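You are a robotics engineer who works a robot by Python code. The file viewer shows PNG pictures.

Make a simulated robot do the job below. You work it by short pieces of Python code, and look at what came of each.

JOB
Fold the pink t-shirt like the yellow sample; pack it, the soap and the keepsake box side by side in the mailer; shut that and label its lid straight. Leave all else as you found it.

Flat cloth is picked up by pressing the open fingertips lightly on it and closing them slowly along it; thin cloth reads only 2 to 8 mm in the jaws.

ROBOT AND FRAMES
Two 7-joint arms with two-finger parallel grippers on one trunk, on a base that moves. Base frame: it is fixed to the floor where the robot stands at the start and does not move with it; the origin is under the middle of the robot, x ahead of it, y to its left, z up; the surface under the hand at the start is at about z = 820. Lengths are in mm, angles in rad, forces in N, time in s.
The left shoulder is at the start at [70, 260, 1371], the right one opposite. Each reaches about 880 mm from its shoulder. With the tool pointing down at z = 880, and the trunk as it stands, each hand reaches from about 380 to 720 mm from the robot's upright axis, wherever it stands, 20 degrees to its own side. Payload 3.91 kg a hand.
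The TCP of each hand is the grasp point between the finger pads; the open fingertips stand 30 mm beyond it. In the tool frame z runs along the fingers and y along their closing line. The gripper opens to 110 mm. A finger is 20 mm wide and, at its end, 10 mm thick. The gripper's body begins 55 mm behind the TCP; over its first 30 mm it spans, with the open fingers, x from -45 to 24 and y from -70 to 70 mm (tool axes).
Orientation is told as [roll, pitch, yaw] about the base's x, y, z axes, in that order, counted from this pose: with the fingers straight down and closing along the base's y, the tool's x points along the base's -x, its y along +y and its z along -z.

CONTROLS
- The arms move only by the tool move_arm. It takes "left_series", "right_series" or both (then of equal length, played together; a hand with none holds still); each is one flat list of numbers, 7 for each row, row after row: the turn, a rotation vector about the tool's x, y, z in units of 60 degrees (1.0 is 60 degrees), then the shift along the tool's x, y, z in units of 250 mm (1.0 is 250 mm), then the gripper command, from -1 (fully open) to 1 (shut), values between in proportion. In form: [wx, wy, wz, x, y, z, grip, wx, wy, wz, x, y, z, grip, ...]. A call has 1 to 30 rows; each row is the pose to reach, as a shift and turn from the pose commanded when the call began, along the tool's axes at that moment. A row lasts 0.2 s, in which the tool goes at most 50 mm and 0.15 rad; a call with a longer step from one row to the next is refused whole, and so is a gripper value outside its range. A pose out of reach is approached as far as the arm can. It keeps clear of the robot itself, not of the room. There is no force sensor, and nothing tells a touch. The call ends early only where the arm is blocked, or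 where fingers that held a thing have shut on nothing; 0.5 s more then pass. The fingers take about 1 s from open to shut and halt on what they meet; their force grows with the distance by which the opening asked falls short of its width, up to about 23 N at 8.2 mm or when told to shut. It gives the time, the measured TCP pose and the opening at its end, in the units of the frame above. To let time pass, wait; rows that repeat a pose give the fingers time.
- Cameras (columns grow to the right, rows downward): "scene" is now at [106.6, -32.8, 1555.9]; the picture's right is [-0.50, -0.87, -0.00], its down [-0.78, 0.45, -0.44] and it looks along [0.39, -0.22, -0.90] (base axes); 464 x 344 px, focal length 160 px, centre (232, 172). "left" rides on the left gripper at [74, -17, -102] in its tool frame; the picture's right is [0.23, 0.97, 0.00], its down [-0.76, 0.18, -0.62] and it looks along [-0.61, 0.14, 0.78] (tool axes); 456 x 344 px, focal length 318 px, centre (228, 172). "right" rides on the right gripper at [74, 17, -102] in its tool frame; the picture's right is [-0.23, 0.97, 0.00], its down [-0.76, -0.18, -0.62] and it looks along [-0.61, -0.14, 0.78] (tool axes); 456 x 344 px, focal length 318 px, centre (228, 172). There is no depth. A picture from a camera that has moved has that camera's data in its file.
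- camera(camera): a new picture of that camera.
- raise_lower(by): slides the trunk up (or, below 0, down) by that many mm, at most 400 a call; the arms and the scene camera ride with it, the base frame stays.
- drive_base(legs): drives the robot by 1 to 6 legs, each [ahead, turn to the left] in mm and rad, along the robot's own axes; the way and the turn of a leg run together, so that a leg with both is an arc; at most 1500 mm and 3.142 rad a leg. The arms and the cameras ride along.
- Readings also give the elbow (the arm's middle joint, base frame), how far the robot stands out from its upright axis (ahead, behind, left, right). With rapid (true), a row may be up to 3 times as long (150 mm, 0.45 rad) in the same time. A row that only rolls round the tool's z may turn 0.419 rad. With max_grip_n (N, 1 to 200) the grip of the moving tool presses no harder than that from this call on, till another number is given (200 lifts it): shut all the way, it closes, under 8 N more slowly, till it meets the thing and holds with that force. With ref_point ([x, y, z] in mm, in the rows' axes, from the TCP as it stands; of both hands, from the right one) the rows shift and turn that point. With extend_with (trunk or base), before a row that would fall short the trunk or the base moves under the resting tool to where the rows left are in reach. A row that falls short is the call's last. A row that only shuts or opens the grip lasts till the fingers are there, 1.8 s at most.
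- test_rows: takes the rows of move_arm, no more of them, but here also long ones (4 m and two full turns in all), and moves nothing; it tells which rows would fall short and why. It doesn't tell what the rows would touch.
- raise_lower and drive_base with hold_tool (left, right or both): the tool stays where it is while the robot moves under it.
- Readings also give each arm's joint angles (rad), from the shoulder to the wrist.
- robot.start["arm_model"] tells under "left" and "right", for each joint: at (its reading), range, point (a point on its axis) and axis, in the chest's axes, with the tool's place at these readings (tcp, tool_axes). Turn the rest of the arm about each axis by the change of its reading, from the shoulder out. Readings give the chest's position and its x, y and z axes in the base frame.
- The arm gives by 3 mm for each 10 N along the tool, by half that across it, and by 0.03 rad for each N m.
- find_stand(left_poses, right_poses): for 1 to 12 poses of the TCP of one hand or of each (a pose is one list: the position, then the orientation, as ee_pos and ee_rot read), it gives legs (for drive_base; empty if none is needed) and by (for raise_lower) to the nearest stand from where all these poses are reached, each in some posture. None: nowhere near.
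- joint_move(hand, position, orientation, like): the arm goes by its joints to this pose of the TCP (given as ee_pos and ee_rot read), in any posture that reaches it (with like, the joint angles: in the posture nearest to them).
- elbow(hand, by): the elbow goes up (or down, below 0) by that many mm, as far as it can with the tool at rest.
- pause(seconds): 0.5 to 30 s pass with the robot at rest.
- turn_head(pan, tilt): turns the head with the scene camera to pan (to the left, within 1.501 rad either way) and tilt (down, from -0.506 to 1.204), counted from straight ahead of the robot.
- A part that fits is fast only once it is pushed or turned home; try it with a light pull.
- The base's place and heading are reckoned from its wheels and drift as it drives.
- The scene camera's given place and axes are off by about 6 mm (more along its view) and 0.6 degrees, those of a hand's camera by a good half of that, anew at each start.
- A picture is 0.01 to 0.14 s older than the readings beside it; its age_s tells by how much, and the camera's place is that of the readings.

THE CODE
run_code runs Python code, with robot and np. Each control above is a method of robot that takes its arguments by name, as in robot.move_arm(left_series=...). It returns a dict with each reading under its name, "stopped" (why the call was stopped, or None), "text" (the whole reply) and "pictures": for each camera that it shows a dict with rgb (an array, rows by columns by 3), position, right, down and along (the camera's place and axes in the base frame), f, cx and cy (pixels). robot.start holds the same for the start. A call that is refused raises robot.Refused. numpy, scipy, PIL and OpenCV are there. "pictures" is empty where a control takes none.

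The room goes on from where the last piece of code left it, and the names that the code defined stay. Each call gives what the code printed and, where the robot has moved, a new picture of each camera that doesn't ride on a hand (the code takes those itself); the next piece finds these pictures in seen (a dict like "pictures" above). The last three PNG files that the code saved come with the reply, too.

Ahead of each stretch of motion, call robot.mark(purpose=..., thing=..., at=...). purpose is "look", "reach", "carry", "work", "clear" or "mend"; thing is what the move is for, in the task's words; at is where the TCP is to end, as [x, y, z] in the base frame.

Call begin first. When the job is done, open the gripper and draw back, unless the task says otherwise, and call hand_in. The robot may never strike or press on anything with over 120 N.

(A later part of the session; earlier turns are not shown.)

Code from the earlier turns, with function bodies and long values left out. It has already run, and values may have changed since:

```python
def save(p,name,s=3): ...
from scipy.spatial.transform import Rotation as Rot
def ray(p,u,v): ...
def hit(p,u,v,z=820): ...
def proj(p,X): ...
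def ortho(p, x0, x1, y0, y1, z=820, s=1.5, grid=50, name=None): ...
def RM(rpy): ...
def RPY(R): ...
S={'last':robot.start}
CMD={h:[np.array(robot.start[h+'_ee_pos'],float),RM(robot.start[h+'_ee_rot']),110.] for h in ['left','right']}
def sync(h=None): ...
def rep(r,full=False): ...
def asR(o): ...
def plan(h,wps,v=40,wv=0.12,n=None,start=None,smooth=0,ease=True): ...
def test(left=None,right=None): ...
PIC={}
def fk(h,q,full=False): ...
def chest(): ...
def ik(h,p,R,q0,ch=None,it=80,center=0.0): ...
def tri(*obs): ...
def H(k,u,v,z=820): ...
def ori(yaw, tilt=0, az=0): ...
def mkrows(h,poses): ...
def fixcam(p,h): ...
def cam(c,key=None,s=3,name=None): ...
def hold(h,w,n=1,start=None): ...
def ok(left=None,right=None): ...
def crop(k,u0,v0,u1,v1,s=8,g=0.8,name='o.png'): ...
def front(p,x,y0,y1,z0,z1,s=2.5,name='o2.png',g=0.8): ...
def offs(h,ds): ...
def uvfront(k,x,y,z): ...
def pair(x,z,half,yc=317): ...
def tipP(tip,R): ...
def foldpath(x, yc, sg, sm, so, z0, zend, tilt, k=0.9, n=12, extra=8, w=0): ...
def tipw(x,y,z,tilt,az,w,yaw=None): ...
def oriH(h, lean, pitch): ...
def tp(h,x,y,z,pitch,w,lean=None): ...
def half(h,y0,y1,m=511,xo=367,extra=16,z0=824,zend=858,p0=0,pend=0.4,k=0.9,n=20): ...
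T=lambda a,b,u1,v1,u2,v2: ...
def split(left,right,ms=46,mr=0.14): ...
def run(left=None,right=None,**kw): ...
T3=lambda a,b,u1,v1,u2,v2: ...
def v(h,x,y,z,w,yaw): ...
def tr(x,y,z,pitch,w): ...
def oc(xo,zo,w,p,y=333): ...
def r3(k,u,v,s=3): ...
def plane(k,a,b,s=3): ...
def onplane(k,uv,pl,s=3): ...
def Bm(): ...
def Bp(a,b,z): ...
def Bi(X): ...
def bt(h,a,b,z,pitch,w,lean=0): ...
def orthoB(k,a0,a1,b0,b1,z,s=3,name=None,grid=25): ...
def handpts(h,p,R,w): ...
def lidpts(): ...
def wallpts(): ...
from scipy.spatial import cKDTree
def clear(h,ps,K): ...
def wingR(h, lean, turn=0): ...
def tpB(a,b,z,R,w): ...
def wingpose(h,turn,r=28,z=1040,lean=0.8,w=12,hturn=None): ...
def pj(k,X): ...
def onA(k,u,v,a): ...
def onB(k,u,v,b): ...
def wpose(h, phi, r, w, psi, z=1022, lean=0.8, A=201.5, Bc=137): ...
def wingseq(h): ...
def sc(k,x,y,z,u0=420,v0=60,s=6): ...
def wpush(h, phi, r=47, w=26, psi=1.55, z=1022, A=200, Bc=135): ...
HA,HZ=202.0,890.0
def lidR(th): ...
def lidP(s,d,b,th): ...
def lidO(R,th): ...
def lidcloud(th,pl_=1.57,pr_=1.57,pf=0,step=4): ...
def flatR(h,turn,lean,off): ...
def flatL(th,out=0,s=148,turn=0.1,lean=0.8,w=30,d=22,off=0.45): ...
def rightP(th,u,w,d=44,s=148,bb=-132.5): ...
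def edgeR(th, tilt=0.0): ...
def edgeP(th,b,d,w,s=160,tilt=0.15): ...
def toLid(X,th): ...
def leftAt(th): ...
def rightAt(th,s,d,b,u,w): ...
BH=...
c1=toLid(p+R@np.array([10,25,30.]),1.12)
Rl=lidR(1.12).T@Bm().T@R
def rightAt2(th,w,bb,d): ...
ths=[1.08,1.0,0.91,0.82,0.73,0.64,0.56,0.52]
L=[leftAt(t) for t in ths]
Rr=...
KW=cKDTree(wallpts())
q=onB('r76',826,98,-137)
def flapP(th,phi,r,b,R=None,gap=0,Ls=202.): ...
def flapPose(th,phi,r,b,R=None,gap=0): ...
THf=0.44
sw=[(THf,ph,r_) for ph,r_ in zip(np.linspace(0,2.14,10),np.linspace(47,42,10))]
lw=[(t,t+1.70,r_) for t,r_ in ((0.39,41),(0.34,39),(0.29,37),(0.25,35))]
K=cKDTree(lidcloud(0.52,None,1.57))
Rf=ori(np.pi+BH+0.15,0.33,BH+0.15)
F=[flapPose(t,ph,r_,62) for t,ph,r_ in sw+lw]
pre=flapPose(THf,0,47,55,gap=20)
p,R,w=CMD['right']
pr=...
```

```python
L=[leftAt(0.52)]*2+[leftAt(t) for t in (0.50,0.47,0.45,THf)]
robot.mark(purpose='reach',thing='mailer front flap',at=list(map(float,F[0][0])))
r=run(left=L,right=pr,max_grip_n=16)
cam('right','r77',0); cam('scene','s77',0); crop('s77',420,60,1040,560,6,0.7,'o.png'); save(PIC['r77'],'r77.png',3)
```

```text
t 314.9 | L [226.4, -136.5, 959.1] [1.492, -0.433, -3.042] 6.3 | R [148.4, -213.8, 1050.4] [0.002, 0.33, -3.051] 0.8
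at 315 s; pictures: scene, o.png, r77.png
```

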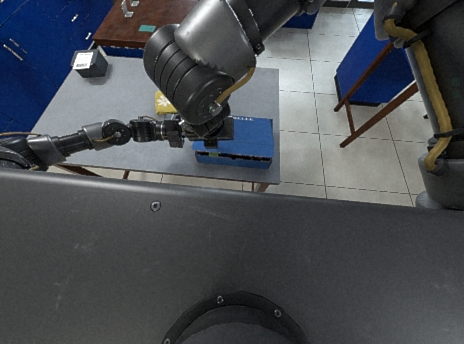

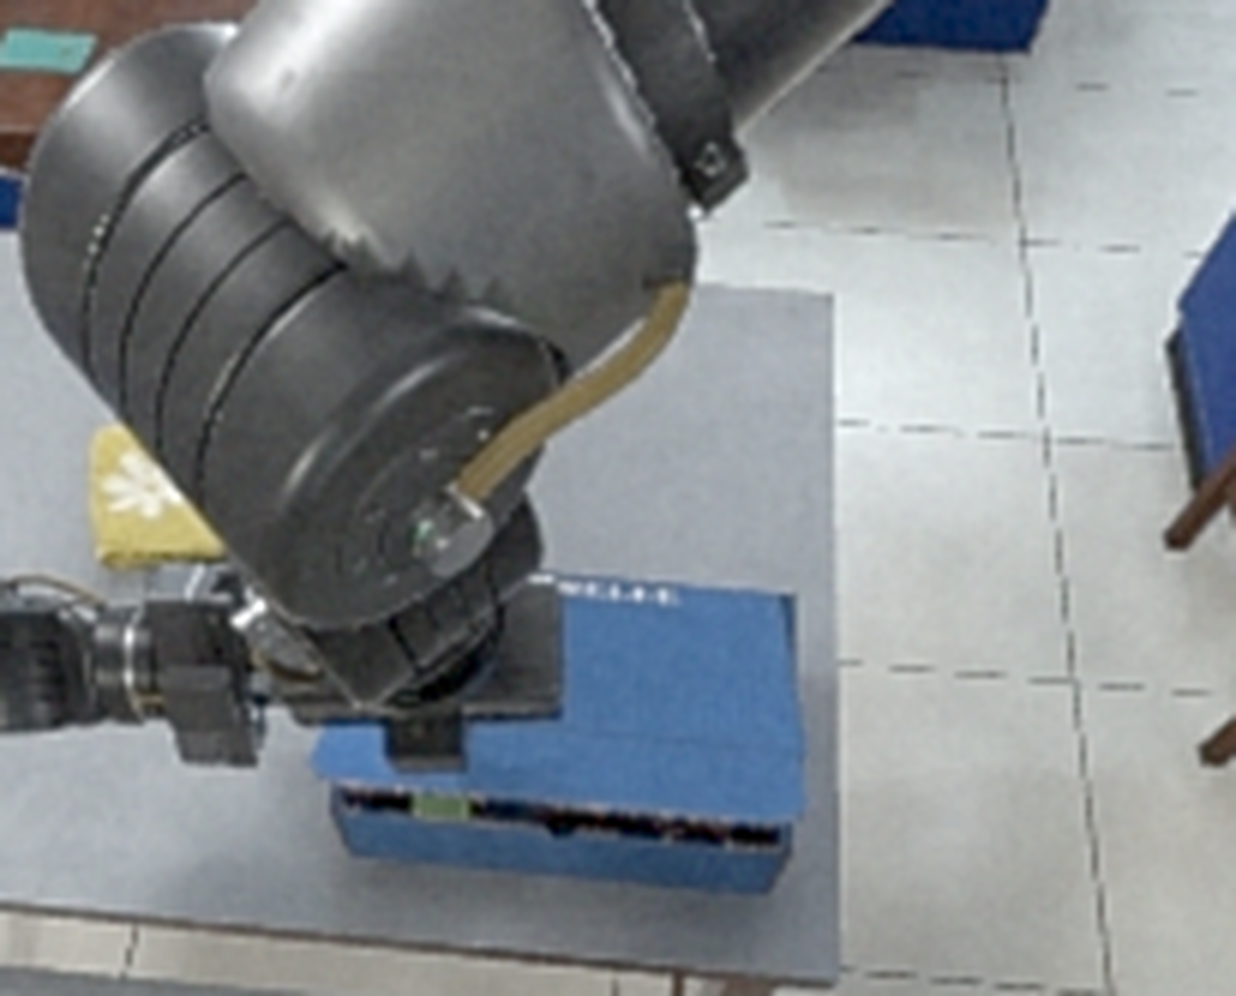

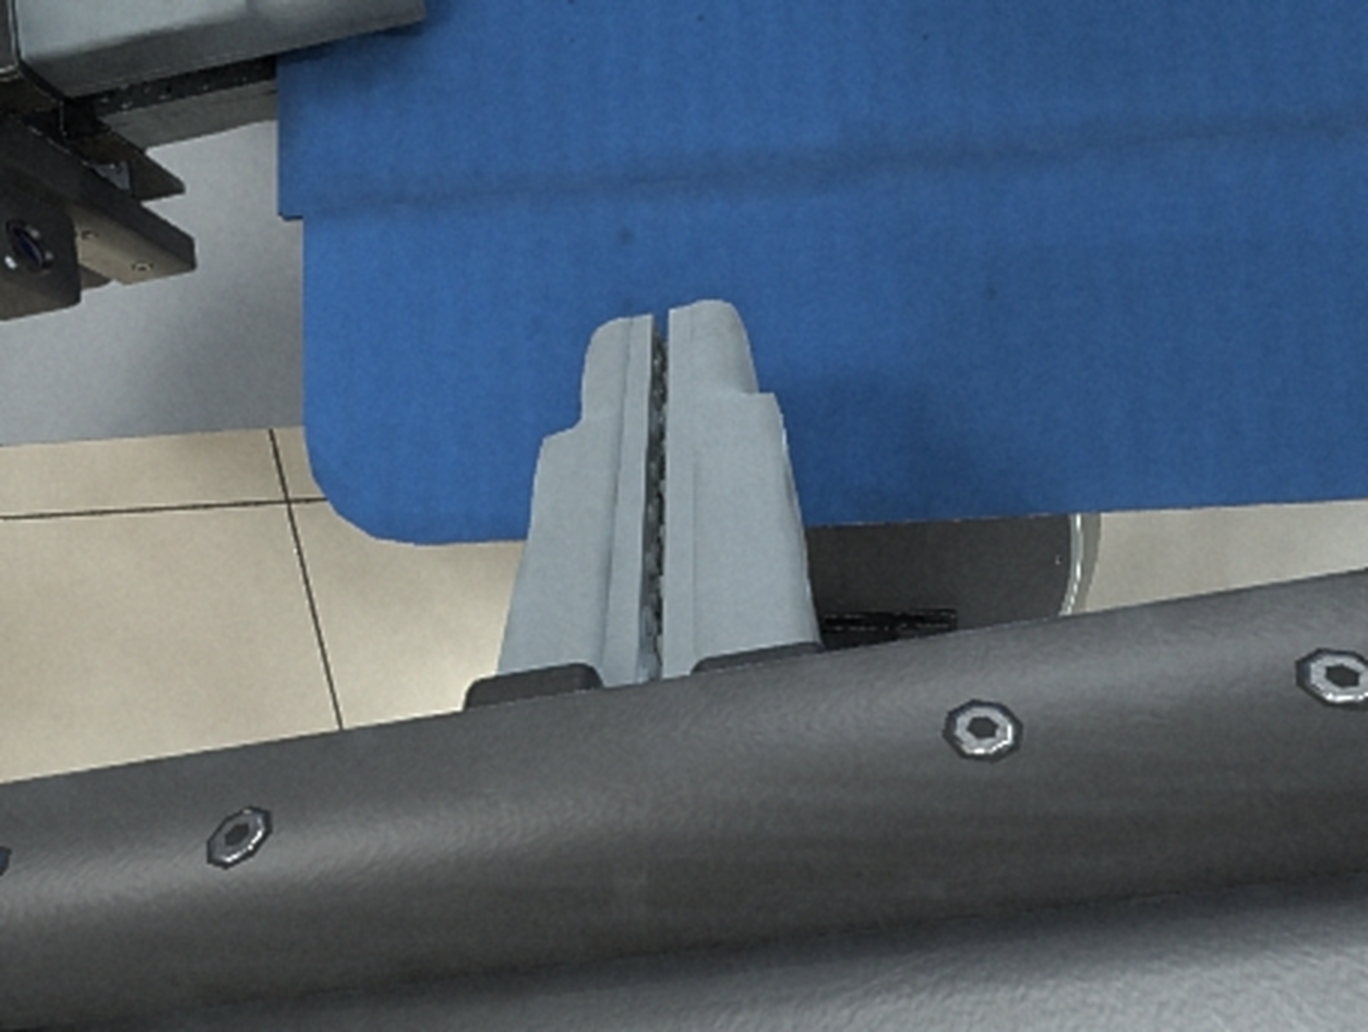

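```python
def onLid(k,u,v,th,off=1.5):
    p=PIC[k]; d=ray(p,u/3-1/3,v/3-1/3); n=Bm()@lidR(th)@np.array([1,0,0.]); o=Bp(HA,0,HZ)+off*n
    return toLid(p['position']+d*((o-p['position'])@n)/(d@n),th)
for uv in [(282,213),(650,185),(1300,130),(450,545),(1300,500),(303,400),(425,20)]: print(uv,onLid('r77',*uv,THf))
```

```text
(282, 213) [207.9  -1.5 133. ]
(650, 185) [207.7  -1.5  61.1]
(1300, 130) [206.3  -1.5 -54.4]
(450, 545) [273.7  -1.5 100.2]
(1300, 500) [271.7  -1.5 -48.6]
(303, 400) [245.   -1.5 128.6]
(425, 20) [171.1  -1.5 104.2]
at 315 s; pictures: none, as the robot has not moved
```

```python
sw=[(THf,ph,r_) for ph,r_ in zip(np.linspace(0,2.08,10),np.linspace(52,44,10))]
F=[flapPose(t,ph,r_,62) for t,ph,r_ in sw]
robot.mark(purpose='work',thing='mailer front flap',at=list(map(float,F[-1][0])))
r=run(right=F)
cam('left','l78',3,'l78.png'); cam('right','r78',3,'r78.png'); cam('scene','s78',0); crop('s78',420,60,1040,560,6,0.7,'o.png')
print(CMD['left'][0],CMD['right'][0])
```

```text
t 317.7 | L [229.4, -136.1, 960.4] [1.494, -0.431, -3.026] 6.3 | R [168.0, -207.4, 959.1] [0.0, 0.323, -3.047] 0.8
[ 226.50378239 -137.51628684  958.76429257] [ 170.3484407  -208.08525054  959.68970421]
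at 318 s; pictures: scene, l78.png, r78.png, o.png
```

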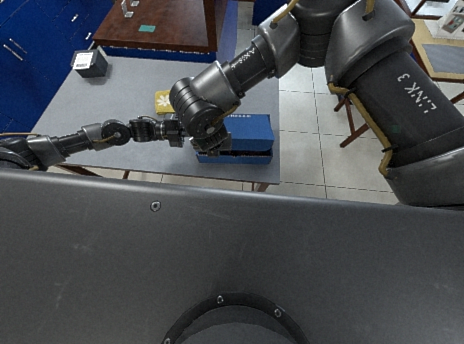

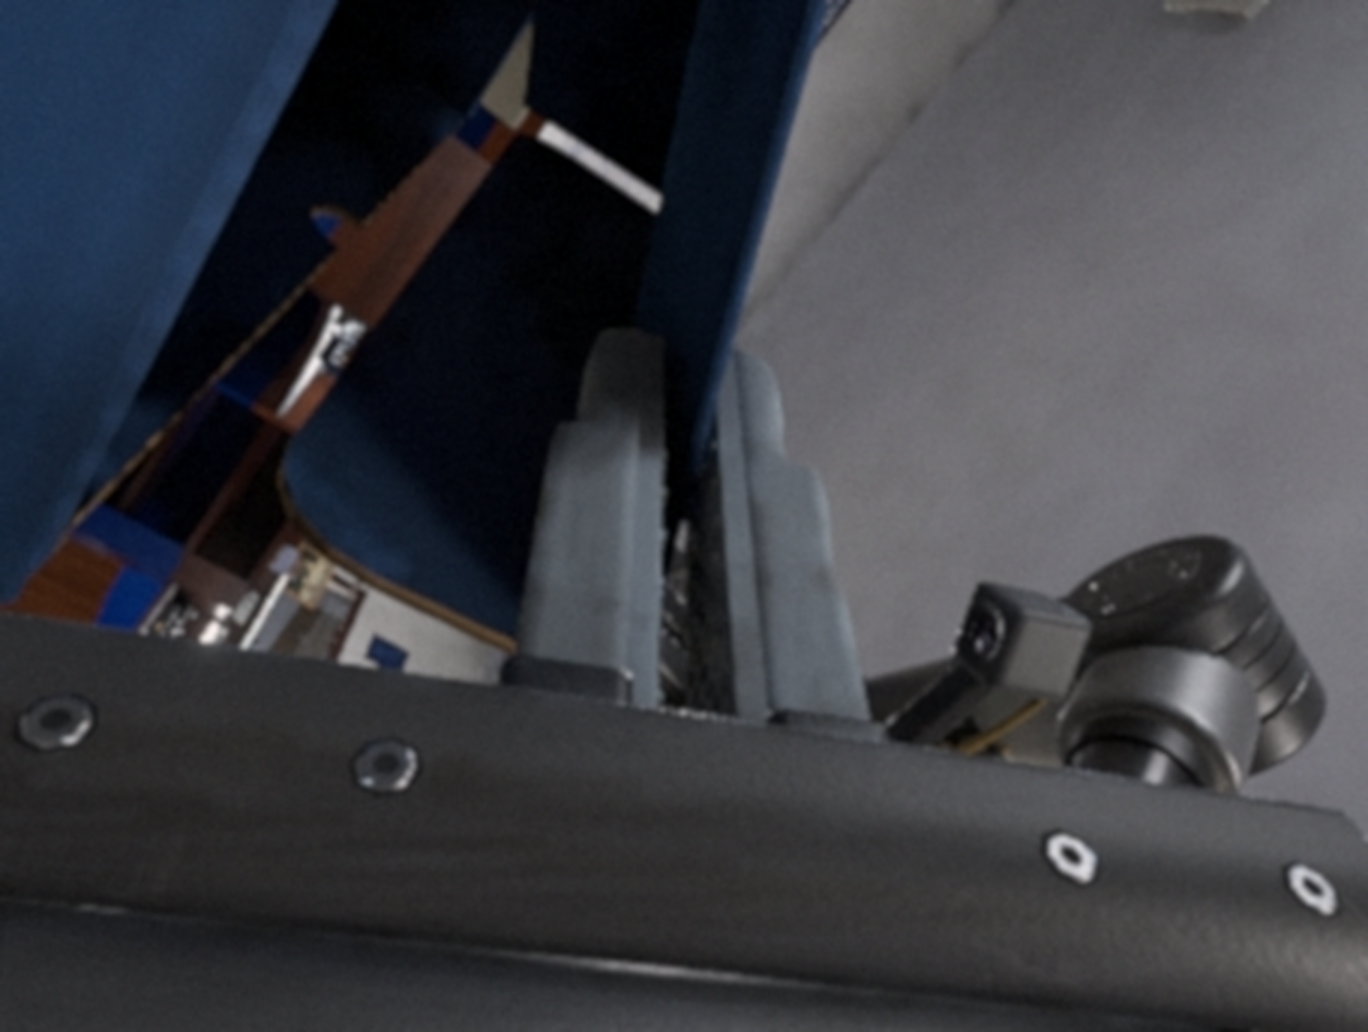

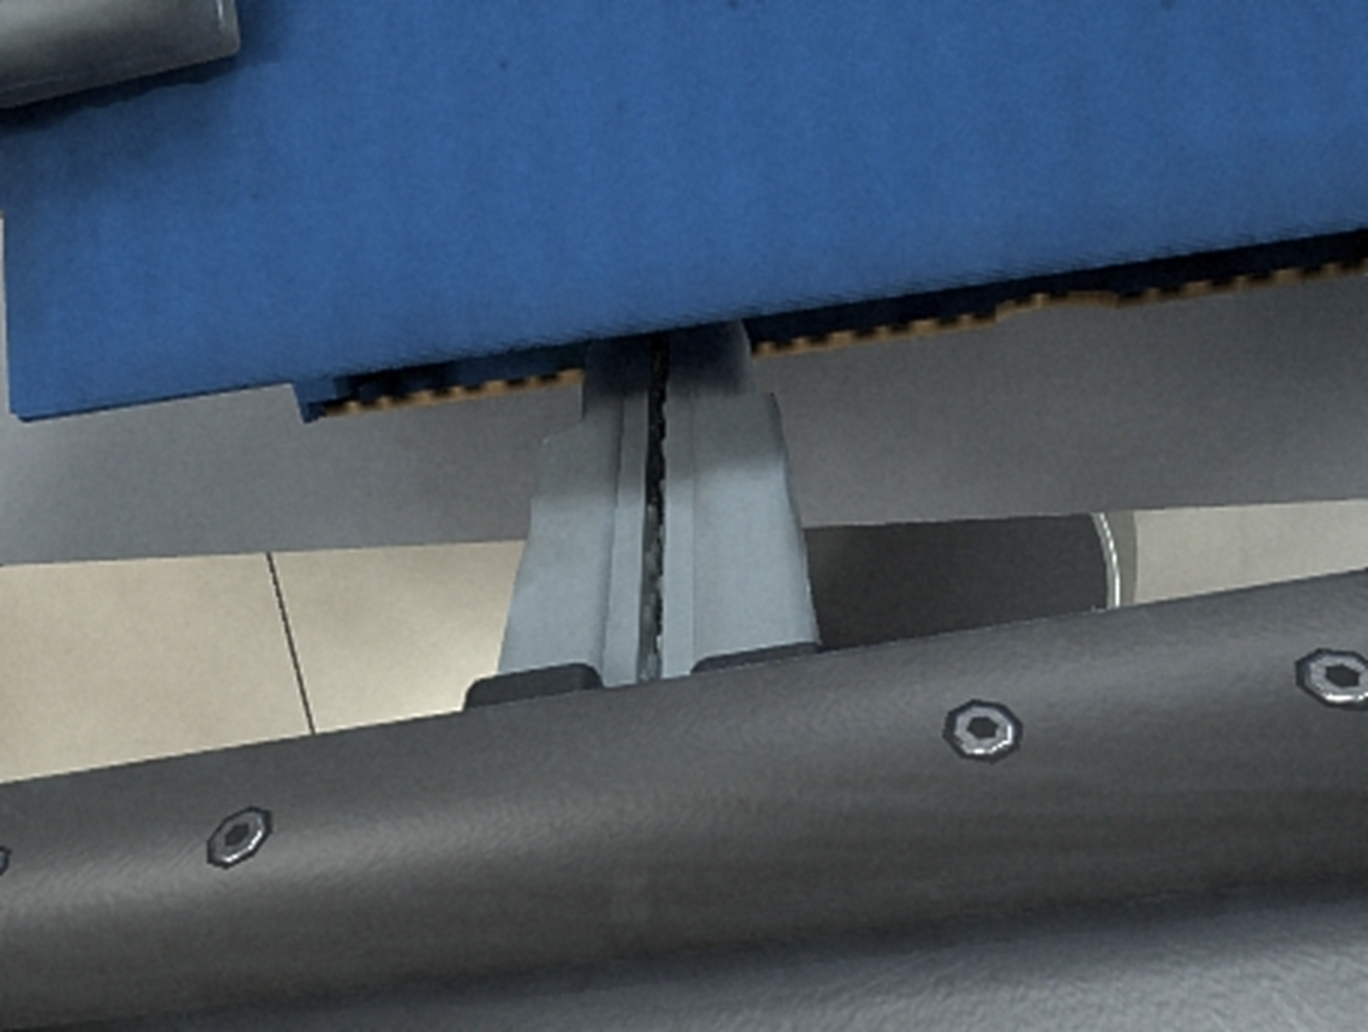

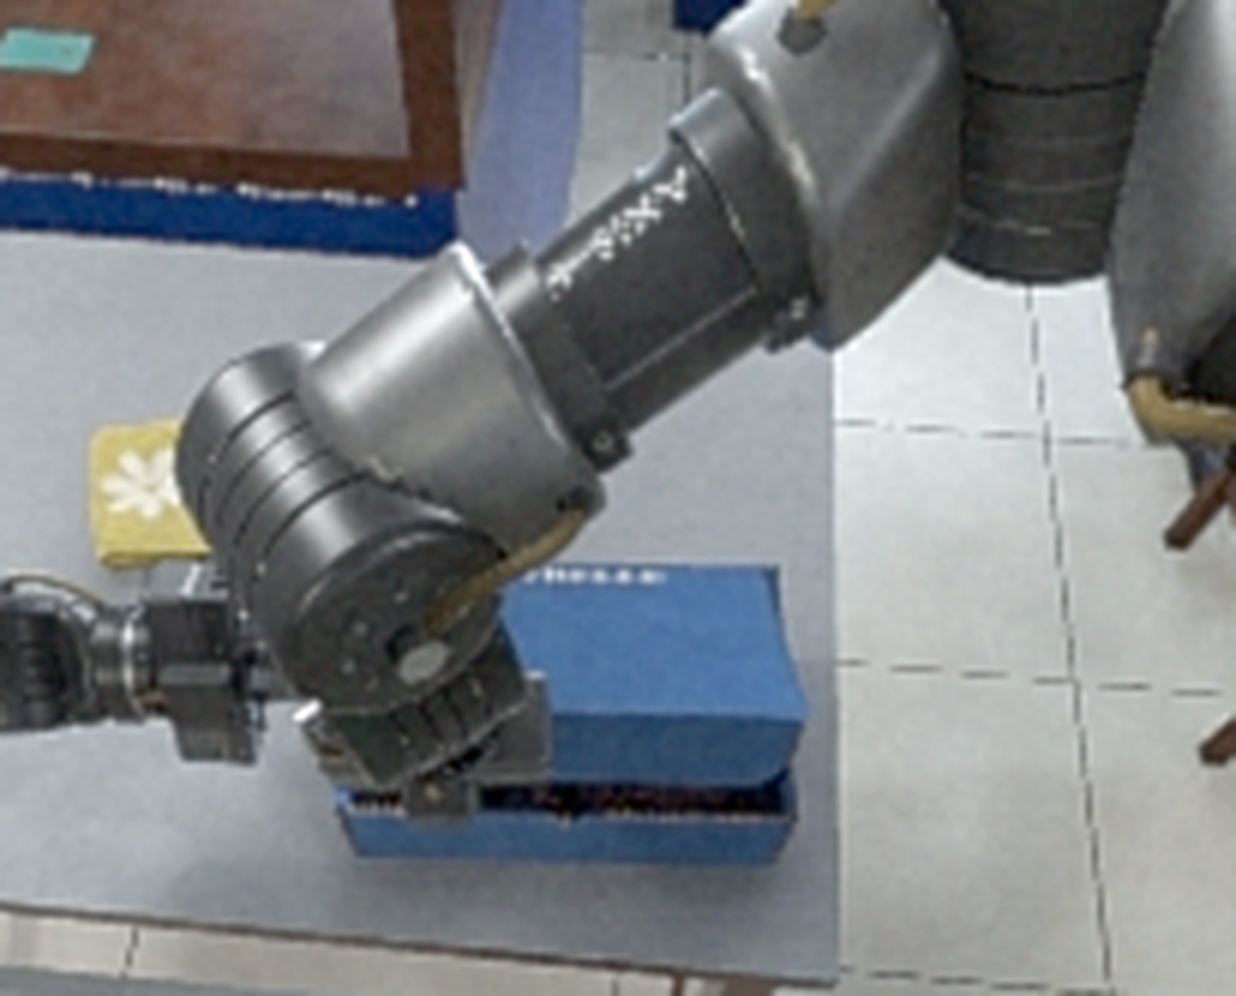

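```python
A=Bi(H('r78',330,410,890)); B_=Bi(H('r78',1365,265,890)); print('rim',A,B_,'corner',Bi(H('r78',306,420,890)),'rot',np.arctan2(B_[0]-A[0],A[1]-B_[1]))
print('crease',Bi(H('r78',15,415,977)),Bi(H('r78',1365,228,977)))
print([tuple(map(float,Bi(sc('s78',*p)))) for p in [(335,808,890),(797,817,890),(357,857,821),(777,864,821)]])
print('L rim',Bi(H('l78',100,500,890)),Bi(H('l78',335,255,890)),Bi(H('l78',455,135,890)))
for uv in [(515,645),(400,585),(310,530),(283,480),(292,432)]: print(uv,onB('l78',*uv,129),onB('l78',*uv,112))
print('far bottom',onB('l78',520,135,-112))
print('tip',Bi(np.array(S['last']['right_ee_pos'])+Rf@np.array([10,0,30.])))
```

```text
rim [ -6.1 138.4 890. ] [ 11.4 -59.9 890. ] corner [ -8.  143.9 890. ] rot 0.08802209088097089
crease [ 14.8 133.2 977. ] [ 26.5  -8.7 977. ]
[(2.3, 150.1, 890.0), (30.7, -153.8, 890.0), (-1.4, 148.0, 821.0), (28.1, -155.7, 821.0)]
L rim [-25.7  91.8 890. ] [ -8.9 -31.  890. ] [   5. -185.  890.]
(515, 645) [ 18.2 129.  957.2] [  6.1 112.  962.6]
(400, 585) [ 17.4 129.  937.4] [  5.2 112.  940. ]
(310, 530) [ 18.1 129.  922.4] [  5.9 112.  922.9]
(283, 480) [ 23.2 129.  915.7] [ 11.7 112.  915.2]
(292, 432) [ 30.6 129.  913.3] [ 20.2 112.  912.5]
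far bottom [  35.7 -112.   912.9]
tip [ 17.2  64.  934. ]
at 318 s; pictures: none, as the robot has not moved
```

```python
BO=Bp(6.5,-2.5,0); BH=BH+0.088
def rigid(h,dth,base):
    p,R,w=base; Q=Bm()@Rot.from_rotvec([0,dth,0]).as_matrix()@Bm().T; c=Bp(HA,0,HZ)
    return (c+Q@(p-c),Q@R,w)
bl=tuple(CMD['left']); br=tuple(CMD['right'])
tipc=br[0]+br[1]@np.array([10,0,30.])
L=[];Rr=[]
for d in (-0.03,-0.075,-0.12,-0.15,-0.165):
    L.append(rigid('left',d,bl))
    c=rigid('right',d,(tipc,br[1],0))[0]; Rr.append((c-br[1]@np.array([10,0,30.]),br[1],0))
print([tuple(map(float,Bi(q[0]+q[1]@np.array([10,0,30.])))) for q in Rr]); print([tuple(map(float,Bi(q[0]))) for q in L])
if ok(left=L,right=Rr):
    robot.mark(purpose='work',thing='mailer lid',at=list(map(float,Rr[-1][0])))
    r=run(left=L,right=Rr)
    cam('left','l79',3,'l79.png'); cam('right','r79',3,'r79.png'); cam('scene','s79',0); crop('s79',420,60,1040,560,6,0.7,'o.png')
    print(CMD['left'][0],CMD['right'][0])
```

```text
[(17.6, 64.5, 929.0), (16.0, 64.5, 920.7), (14.8, 64.5, 912.3), (14.2, 64.5, 906.7), (14.0, 64.5, 903.9)]
[(56.0, 132.1, 954.4), (53.2, 132.1, 947.8), (50.8, 132.1, 941.0), (49.3, 132.1, 936.5), (48.6, 132.1, 934.2)]
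every row is in reach
t 319.2 | L [219.8, -137.0, 936.5] [1.51, -0.269, -3.033] 6.2 | R [163.5, -207.8, 928.5] [0.0, 0.323, -3.049] 0.8
[ 217.16960823 -137.80573896  934.17466896] [ 165.52154423 -208.23493228  928.9950724 ]
at 319 s; pictures: scene, l79.png, r79.png, o.png
```

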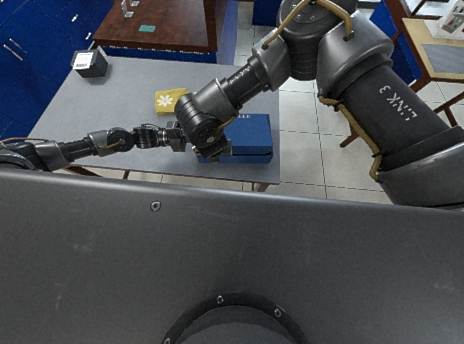

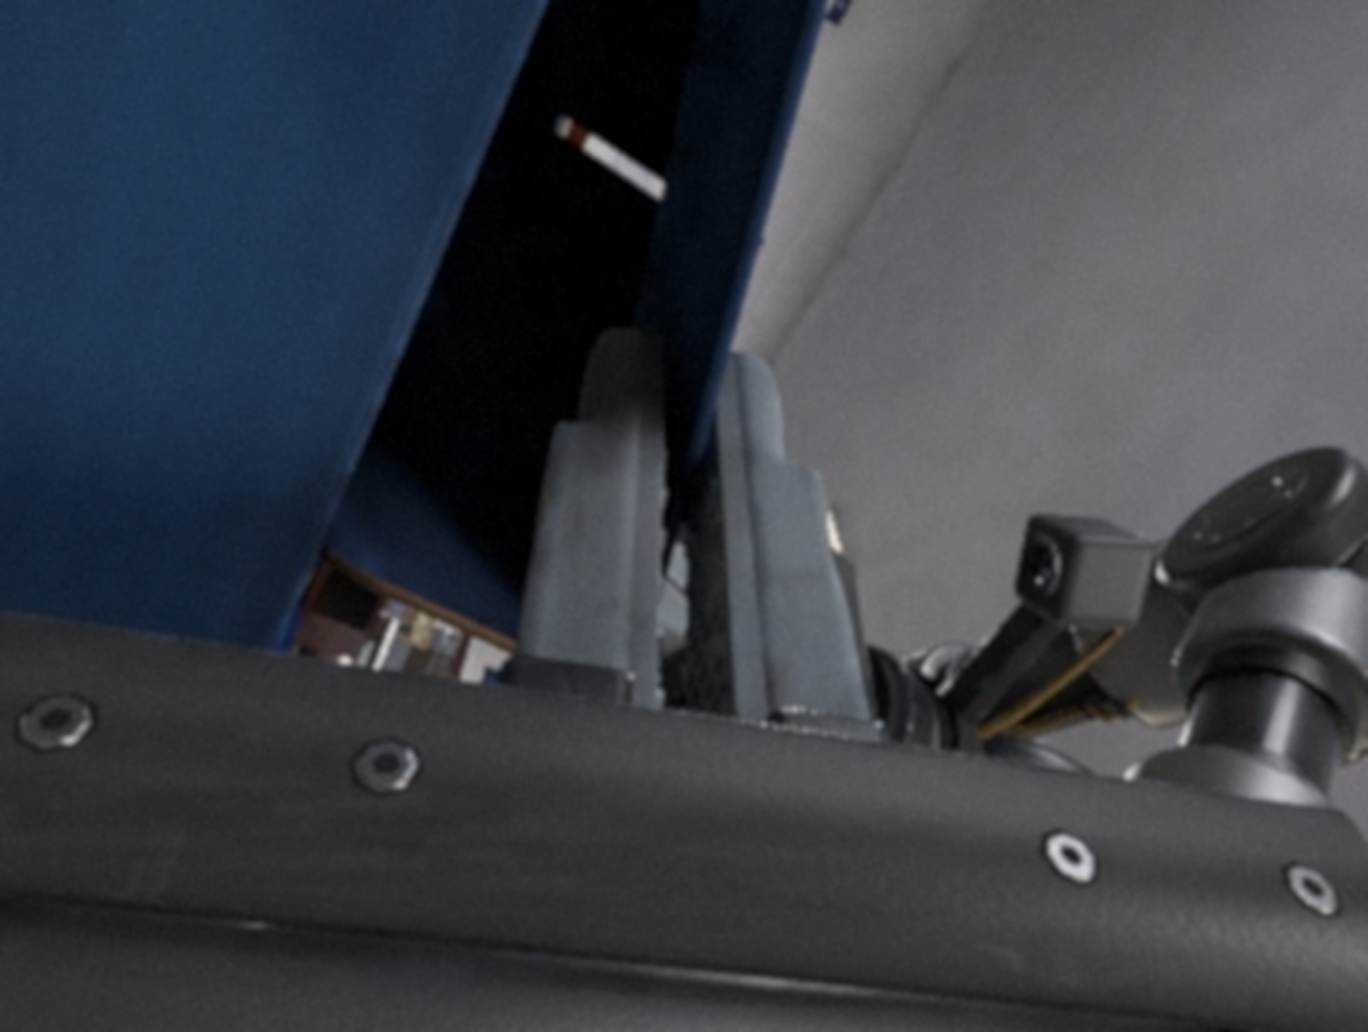

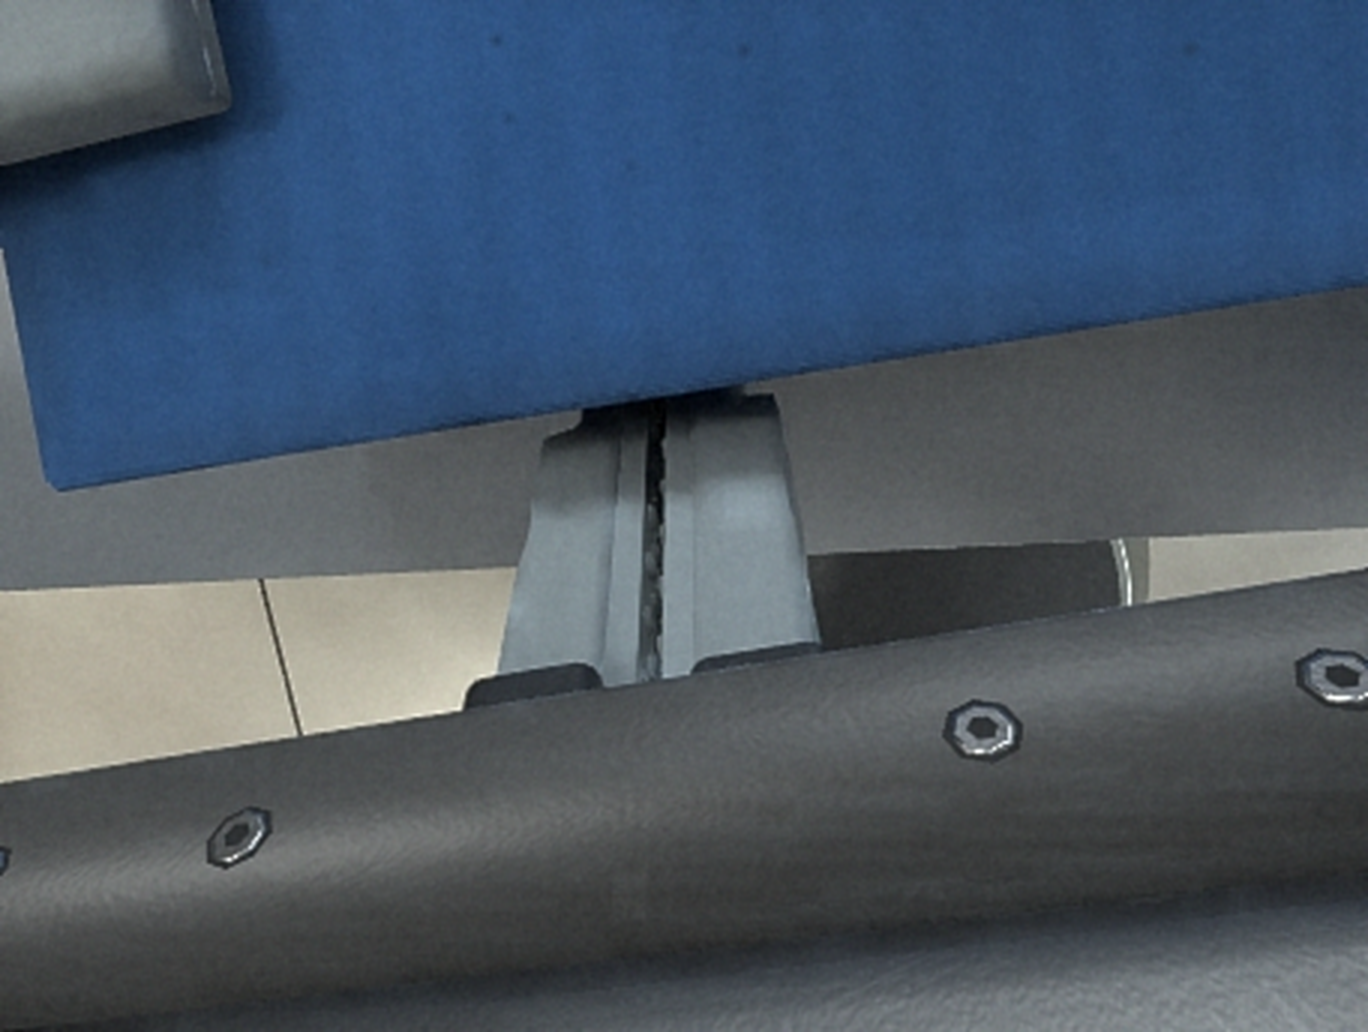

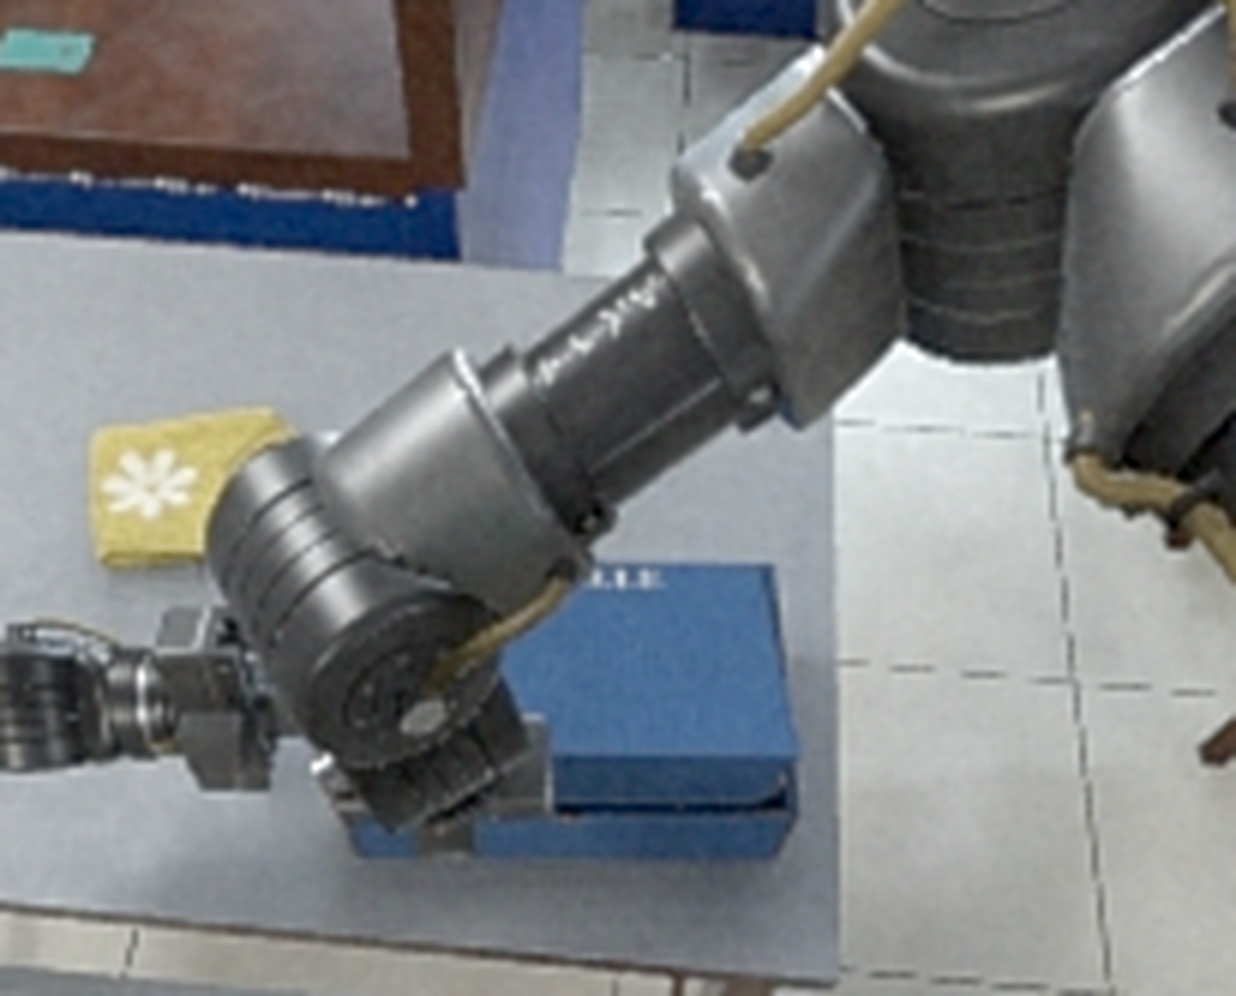

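```python
L=[rigid('left',d,bl) for d in (-0.19,-0.205,-0.22,-0.23)]
def atc(a,b,z,R): return (Bp(a,b,z)-R@np.array([10,0,30.]),R,0)
Rr=[atc(13.5,64.5,899.5,Rf),atc(10,64.5,899,Rf),atc(3,64.5,900,Rf),atc(-6,63,906,Rf)]
Rv=ori(np.pi+BH,0.21,BH)
th_end=0.44-0.23+0.005
ztop=lambda a,th: HZ+(HA-a)*np.tan(th)+1.5
Rr+=plan('right',[tpB(-14,52,942,Rf,0),tpB(22,30,950,Rv,0),tpB(28,25,ztop(28,th_end)+6,Rv,0)],start=Rr[-1],v=26,smooth=0.5)
print(len(Rr),[tuple(map(float,Bi(q[0]+30*q[1][:,2]))) for q in Rr])
if ok(left=L,right=Rr):
    robot.mark(purpose='work',thing='mailer lid',at=list(map(float,Rr[-1][0])))
    r=run(left=L,right=Rr)
    cam('left','l80',3,'l80.png'); cam('right','r80',3,'r80.png'); cam('scene','s80',0); crop('s80',420,60,1040,560,6,0.7,'o.png')
    print(CMD['left'][0],CMD['right'][0])
```

```text
9 [(4.1, 63.9, 896.3), (0.6, 63.9, 895.8), (-6.4, 63.9, 896.8), (-15.4, 62.4, 902.8), (-15.0, 59.1, 915.2), (-11.8, 52.0, 937.9), (4.6, 40.6, 946.1), (22.3, 29.2, 944.7), (28.0, 25.0, 935.5)]
every row is in reach
t 321.5 | L [214.5, -137.3, 924.7] [1.517, -0.202, -3.044] 6.3 | R [193.7, -245.6, 964.8] [0.0, 0.213, -3.108] 0.8
[ 214.62535626 -137.88463605  924.12005977] [ 193.60789967 -245.70422647  964.83821453]
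at 322 s; pictures: scene, l80.png, r80.png, o.png
```

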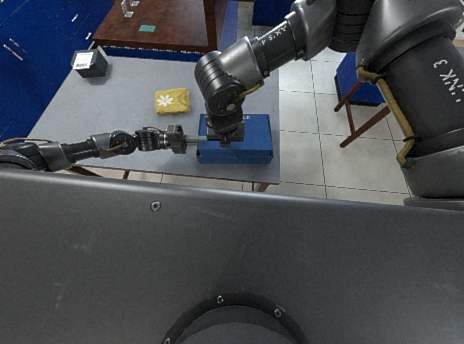

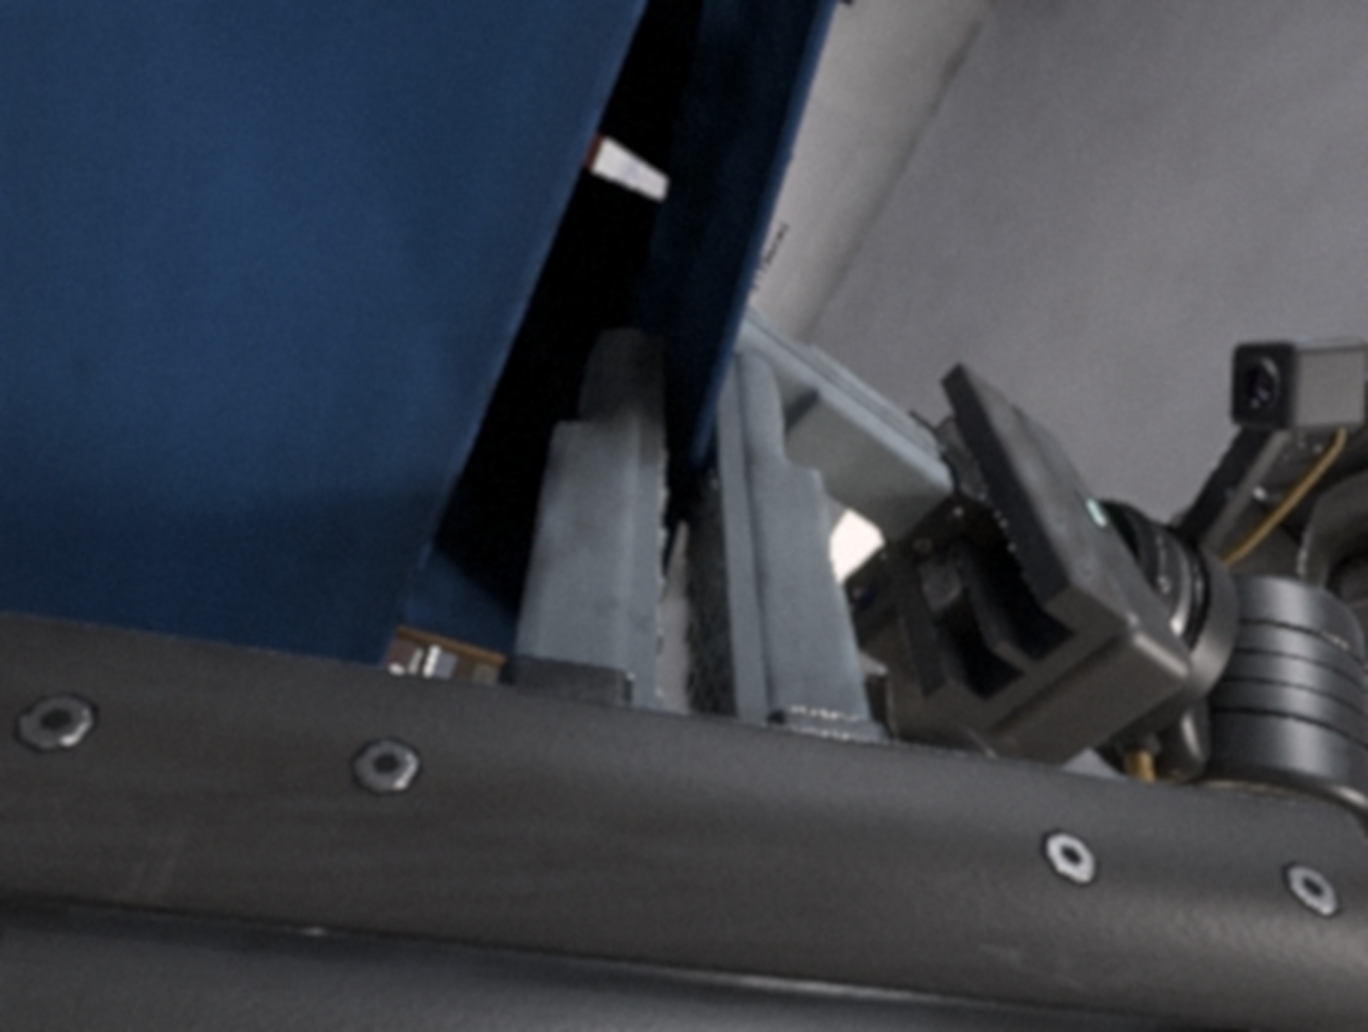

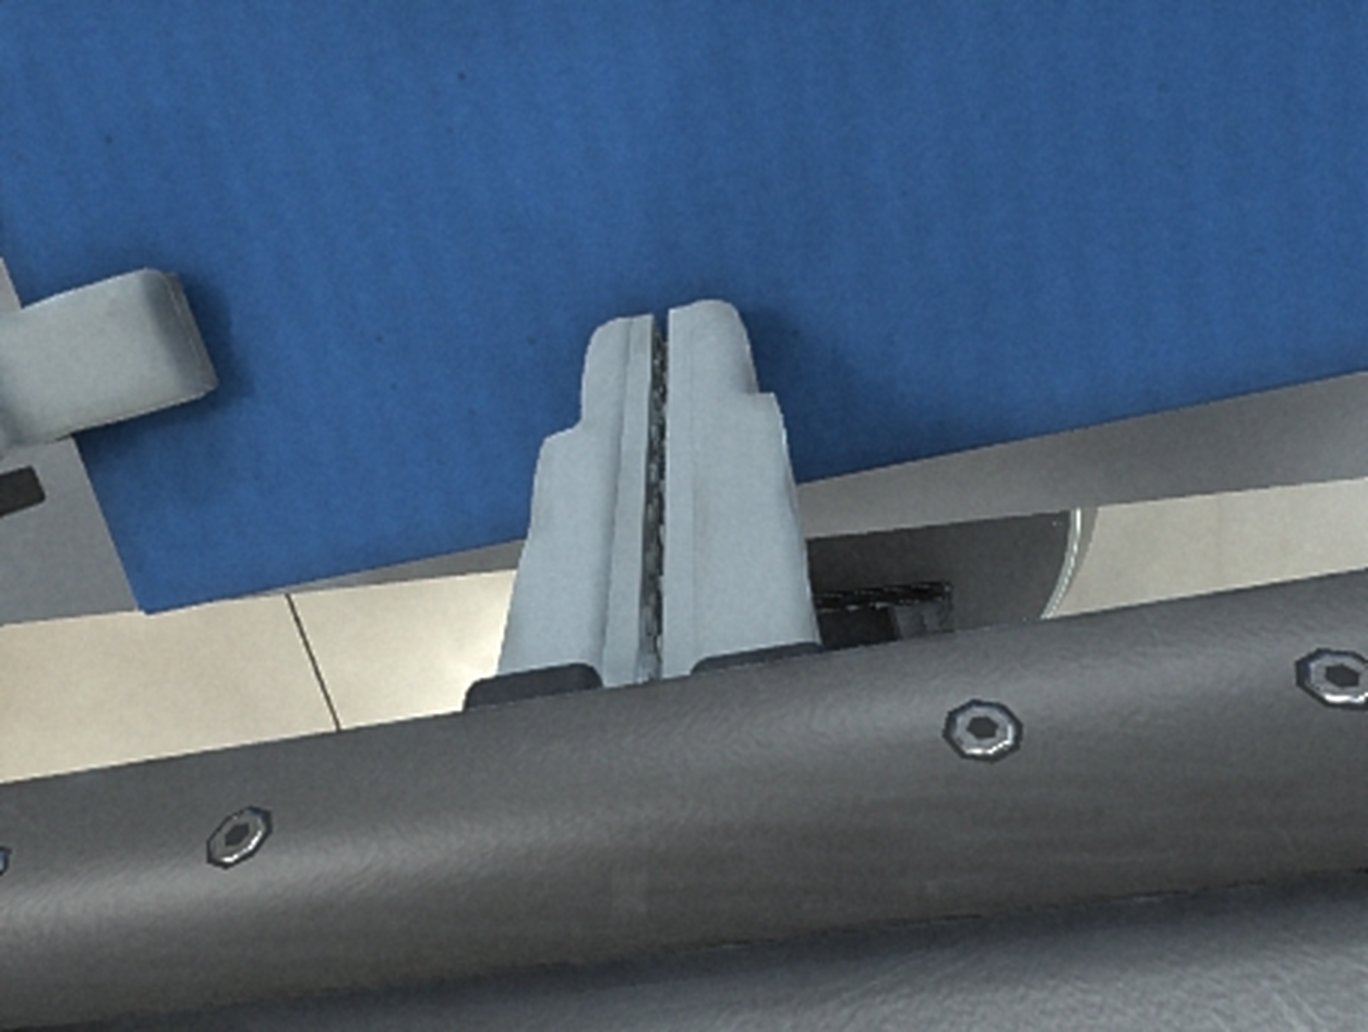

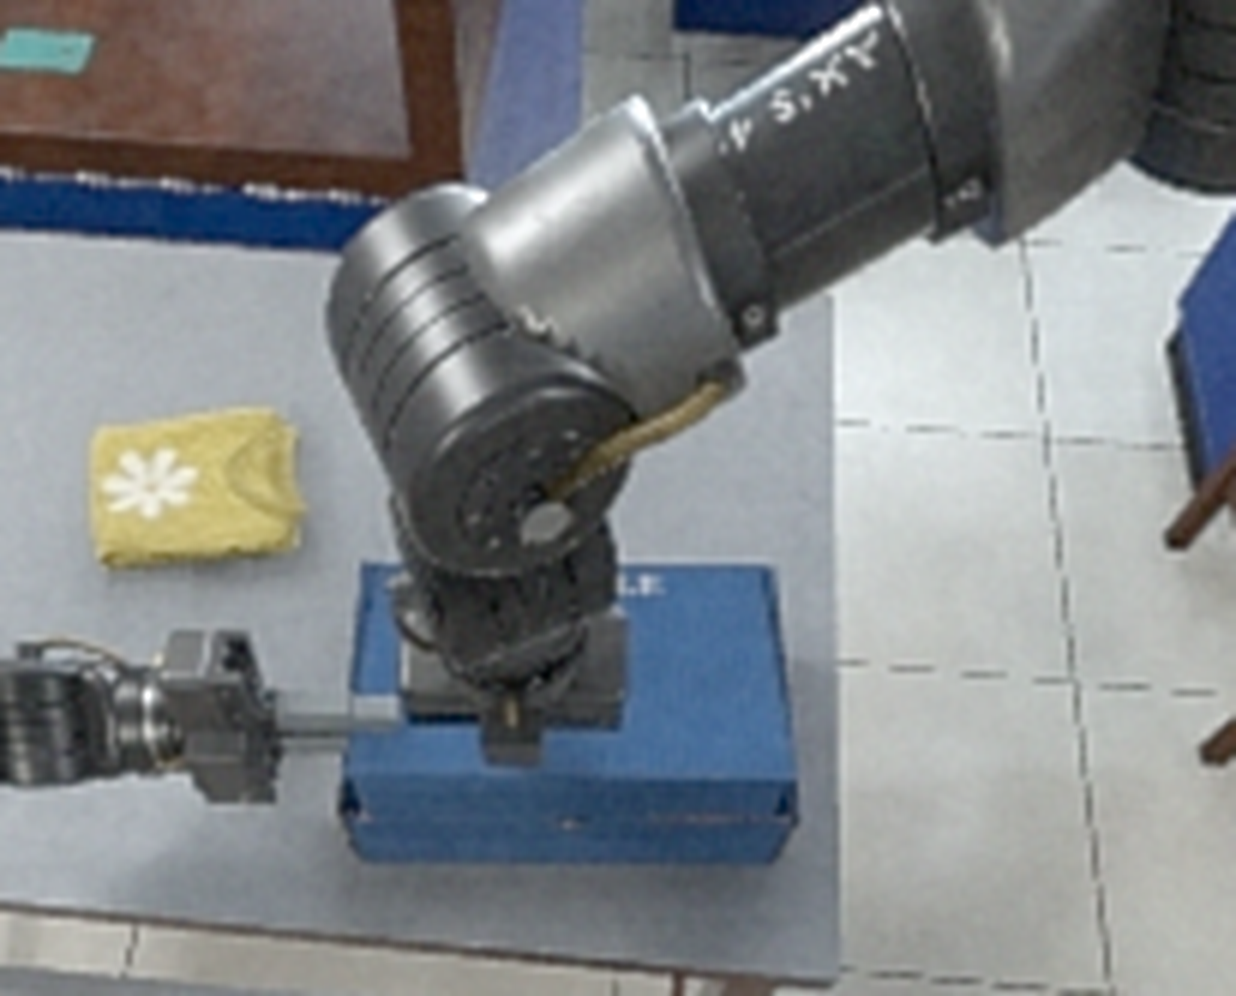

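```python
p,R,_=CMD['left']
robot.mark(purpose='clear',thing='mailer lid',at=list(map(float,p-70*R[:,2])))
r=run(left=hold('left',14))
bdir=Bm()[:,1]
L=[(p+bdir*d+np.array([0,0,z]),R,w) for d,z,w in ((10,0,14),(24,-1,14),(38,-2,14),(54,-1,16),(75,6,20))]
r=run(left=L)
cam('left','l81',3,'l81.png'); cam('right','r81',0); cam('scene','s81',0); crop('s81',420,60,1040,560,6,0.7,'o.png')
print(CMD['left'][0],CMD['right'][0])
```

```text
t 322.3 | L [214.4, -137.1, 923.1] [1.506, -0.203, -3.042] 14.8 | R [193.9, -245.6, 965.0] [0.0, 0.213, -3.108] 0.8
t 324.4 | L [212.2, -62.0, 930.2] [1.508, -0.203, -3.042] 20.3 | R [193.6, -245.6, 965.1] [0.0, 0.213, -3.108] 0.9
[212.30072863 -62.92067066 930.12005977] [ 193.60789967 -245.70422647  964.83821453]
at 324 s; pictures: scene, l81.png, o.png
```

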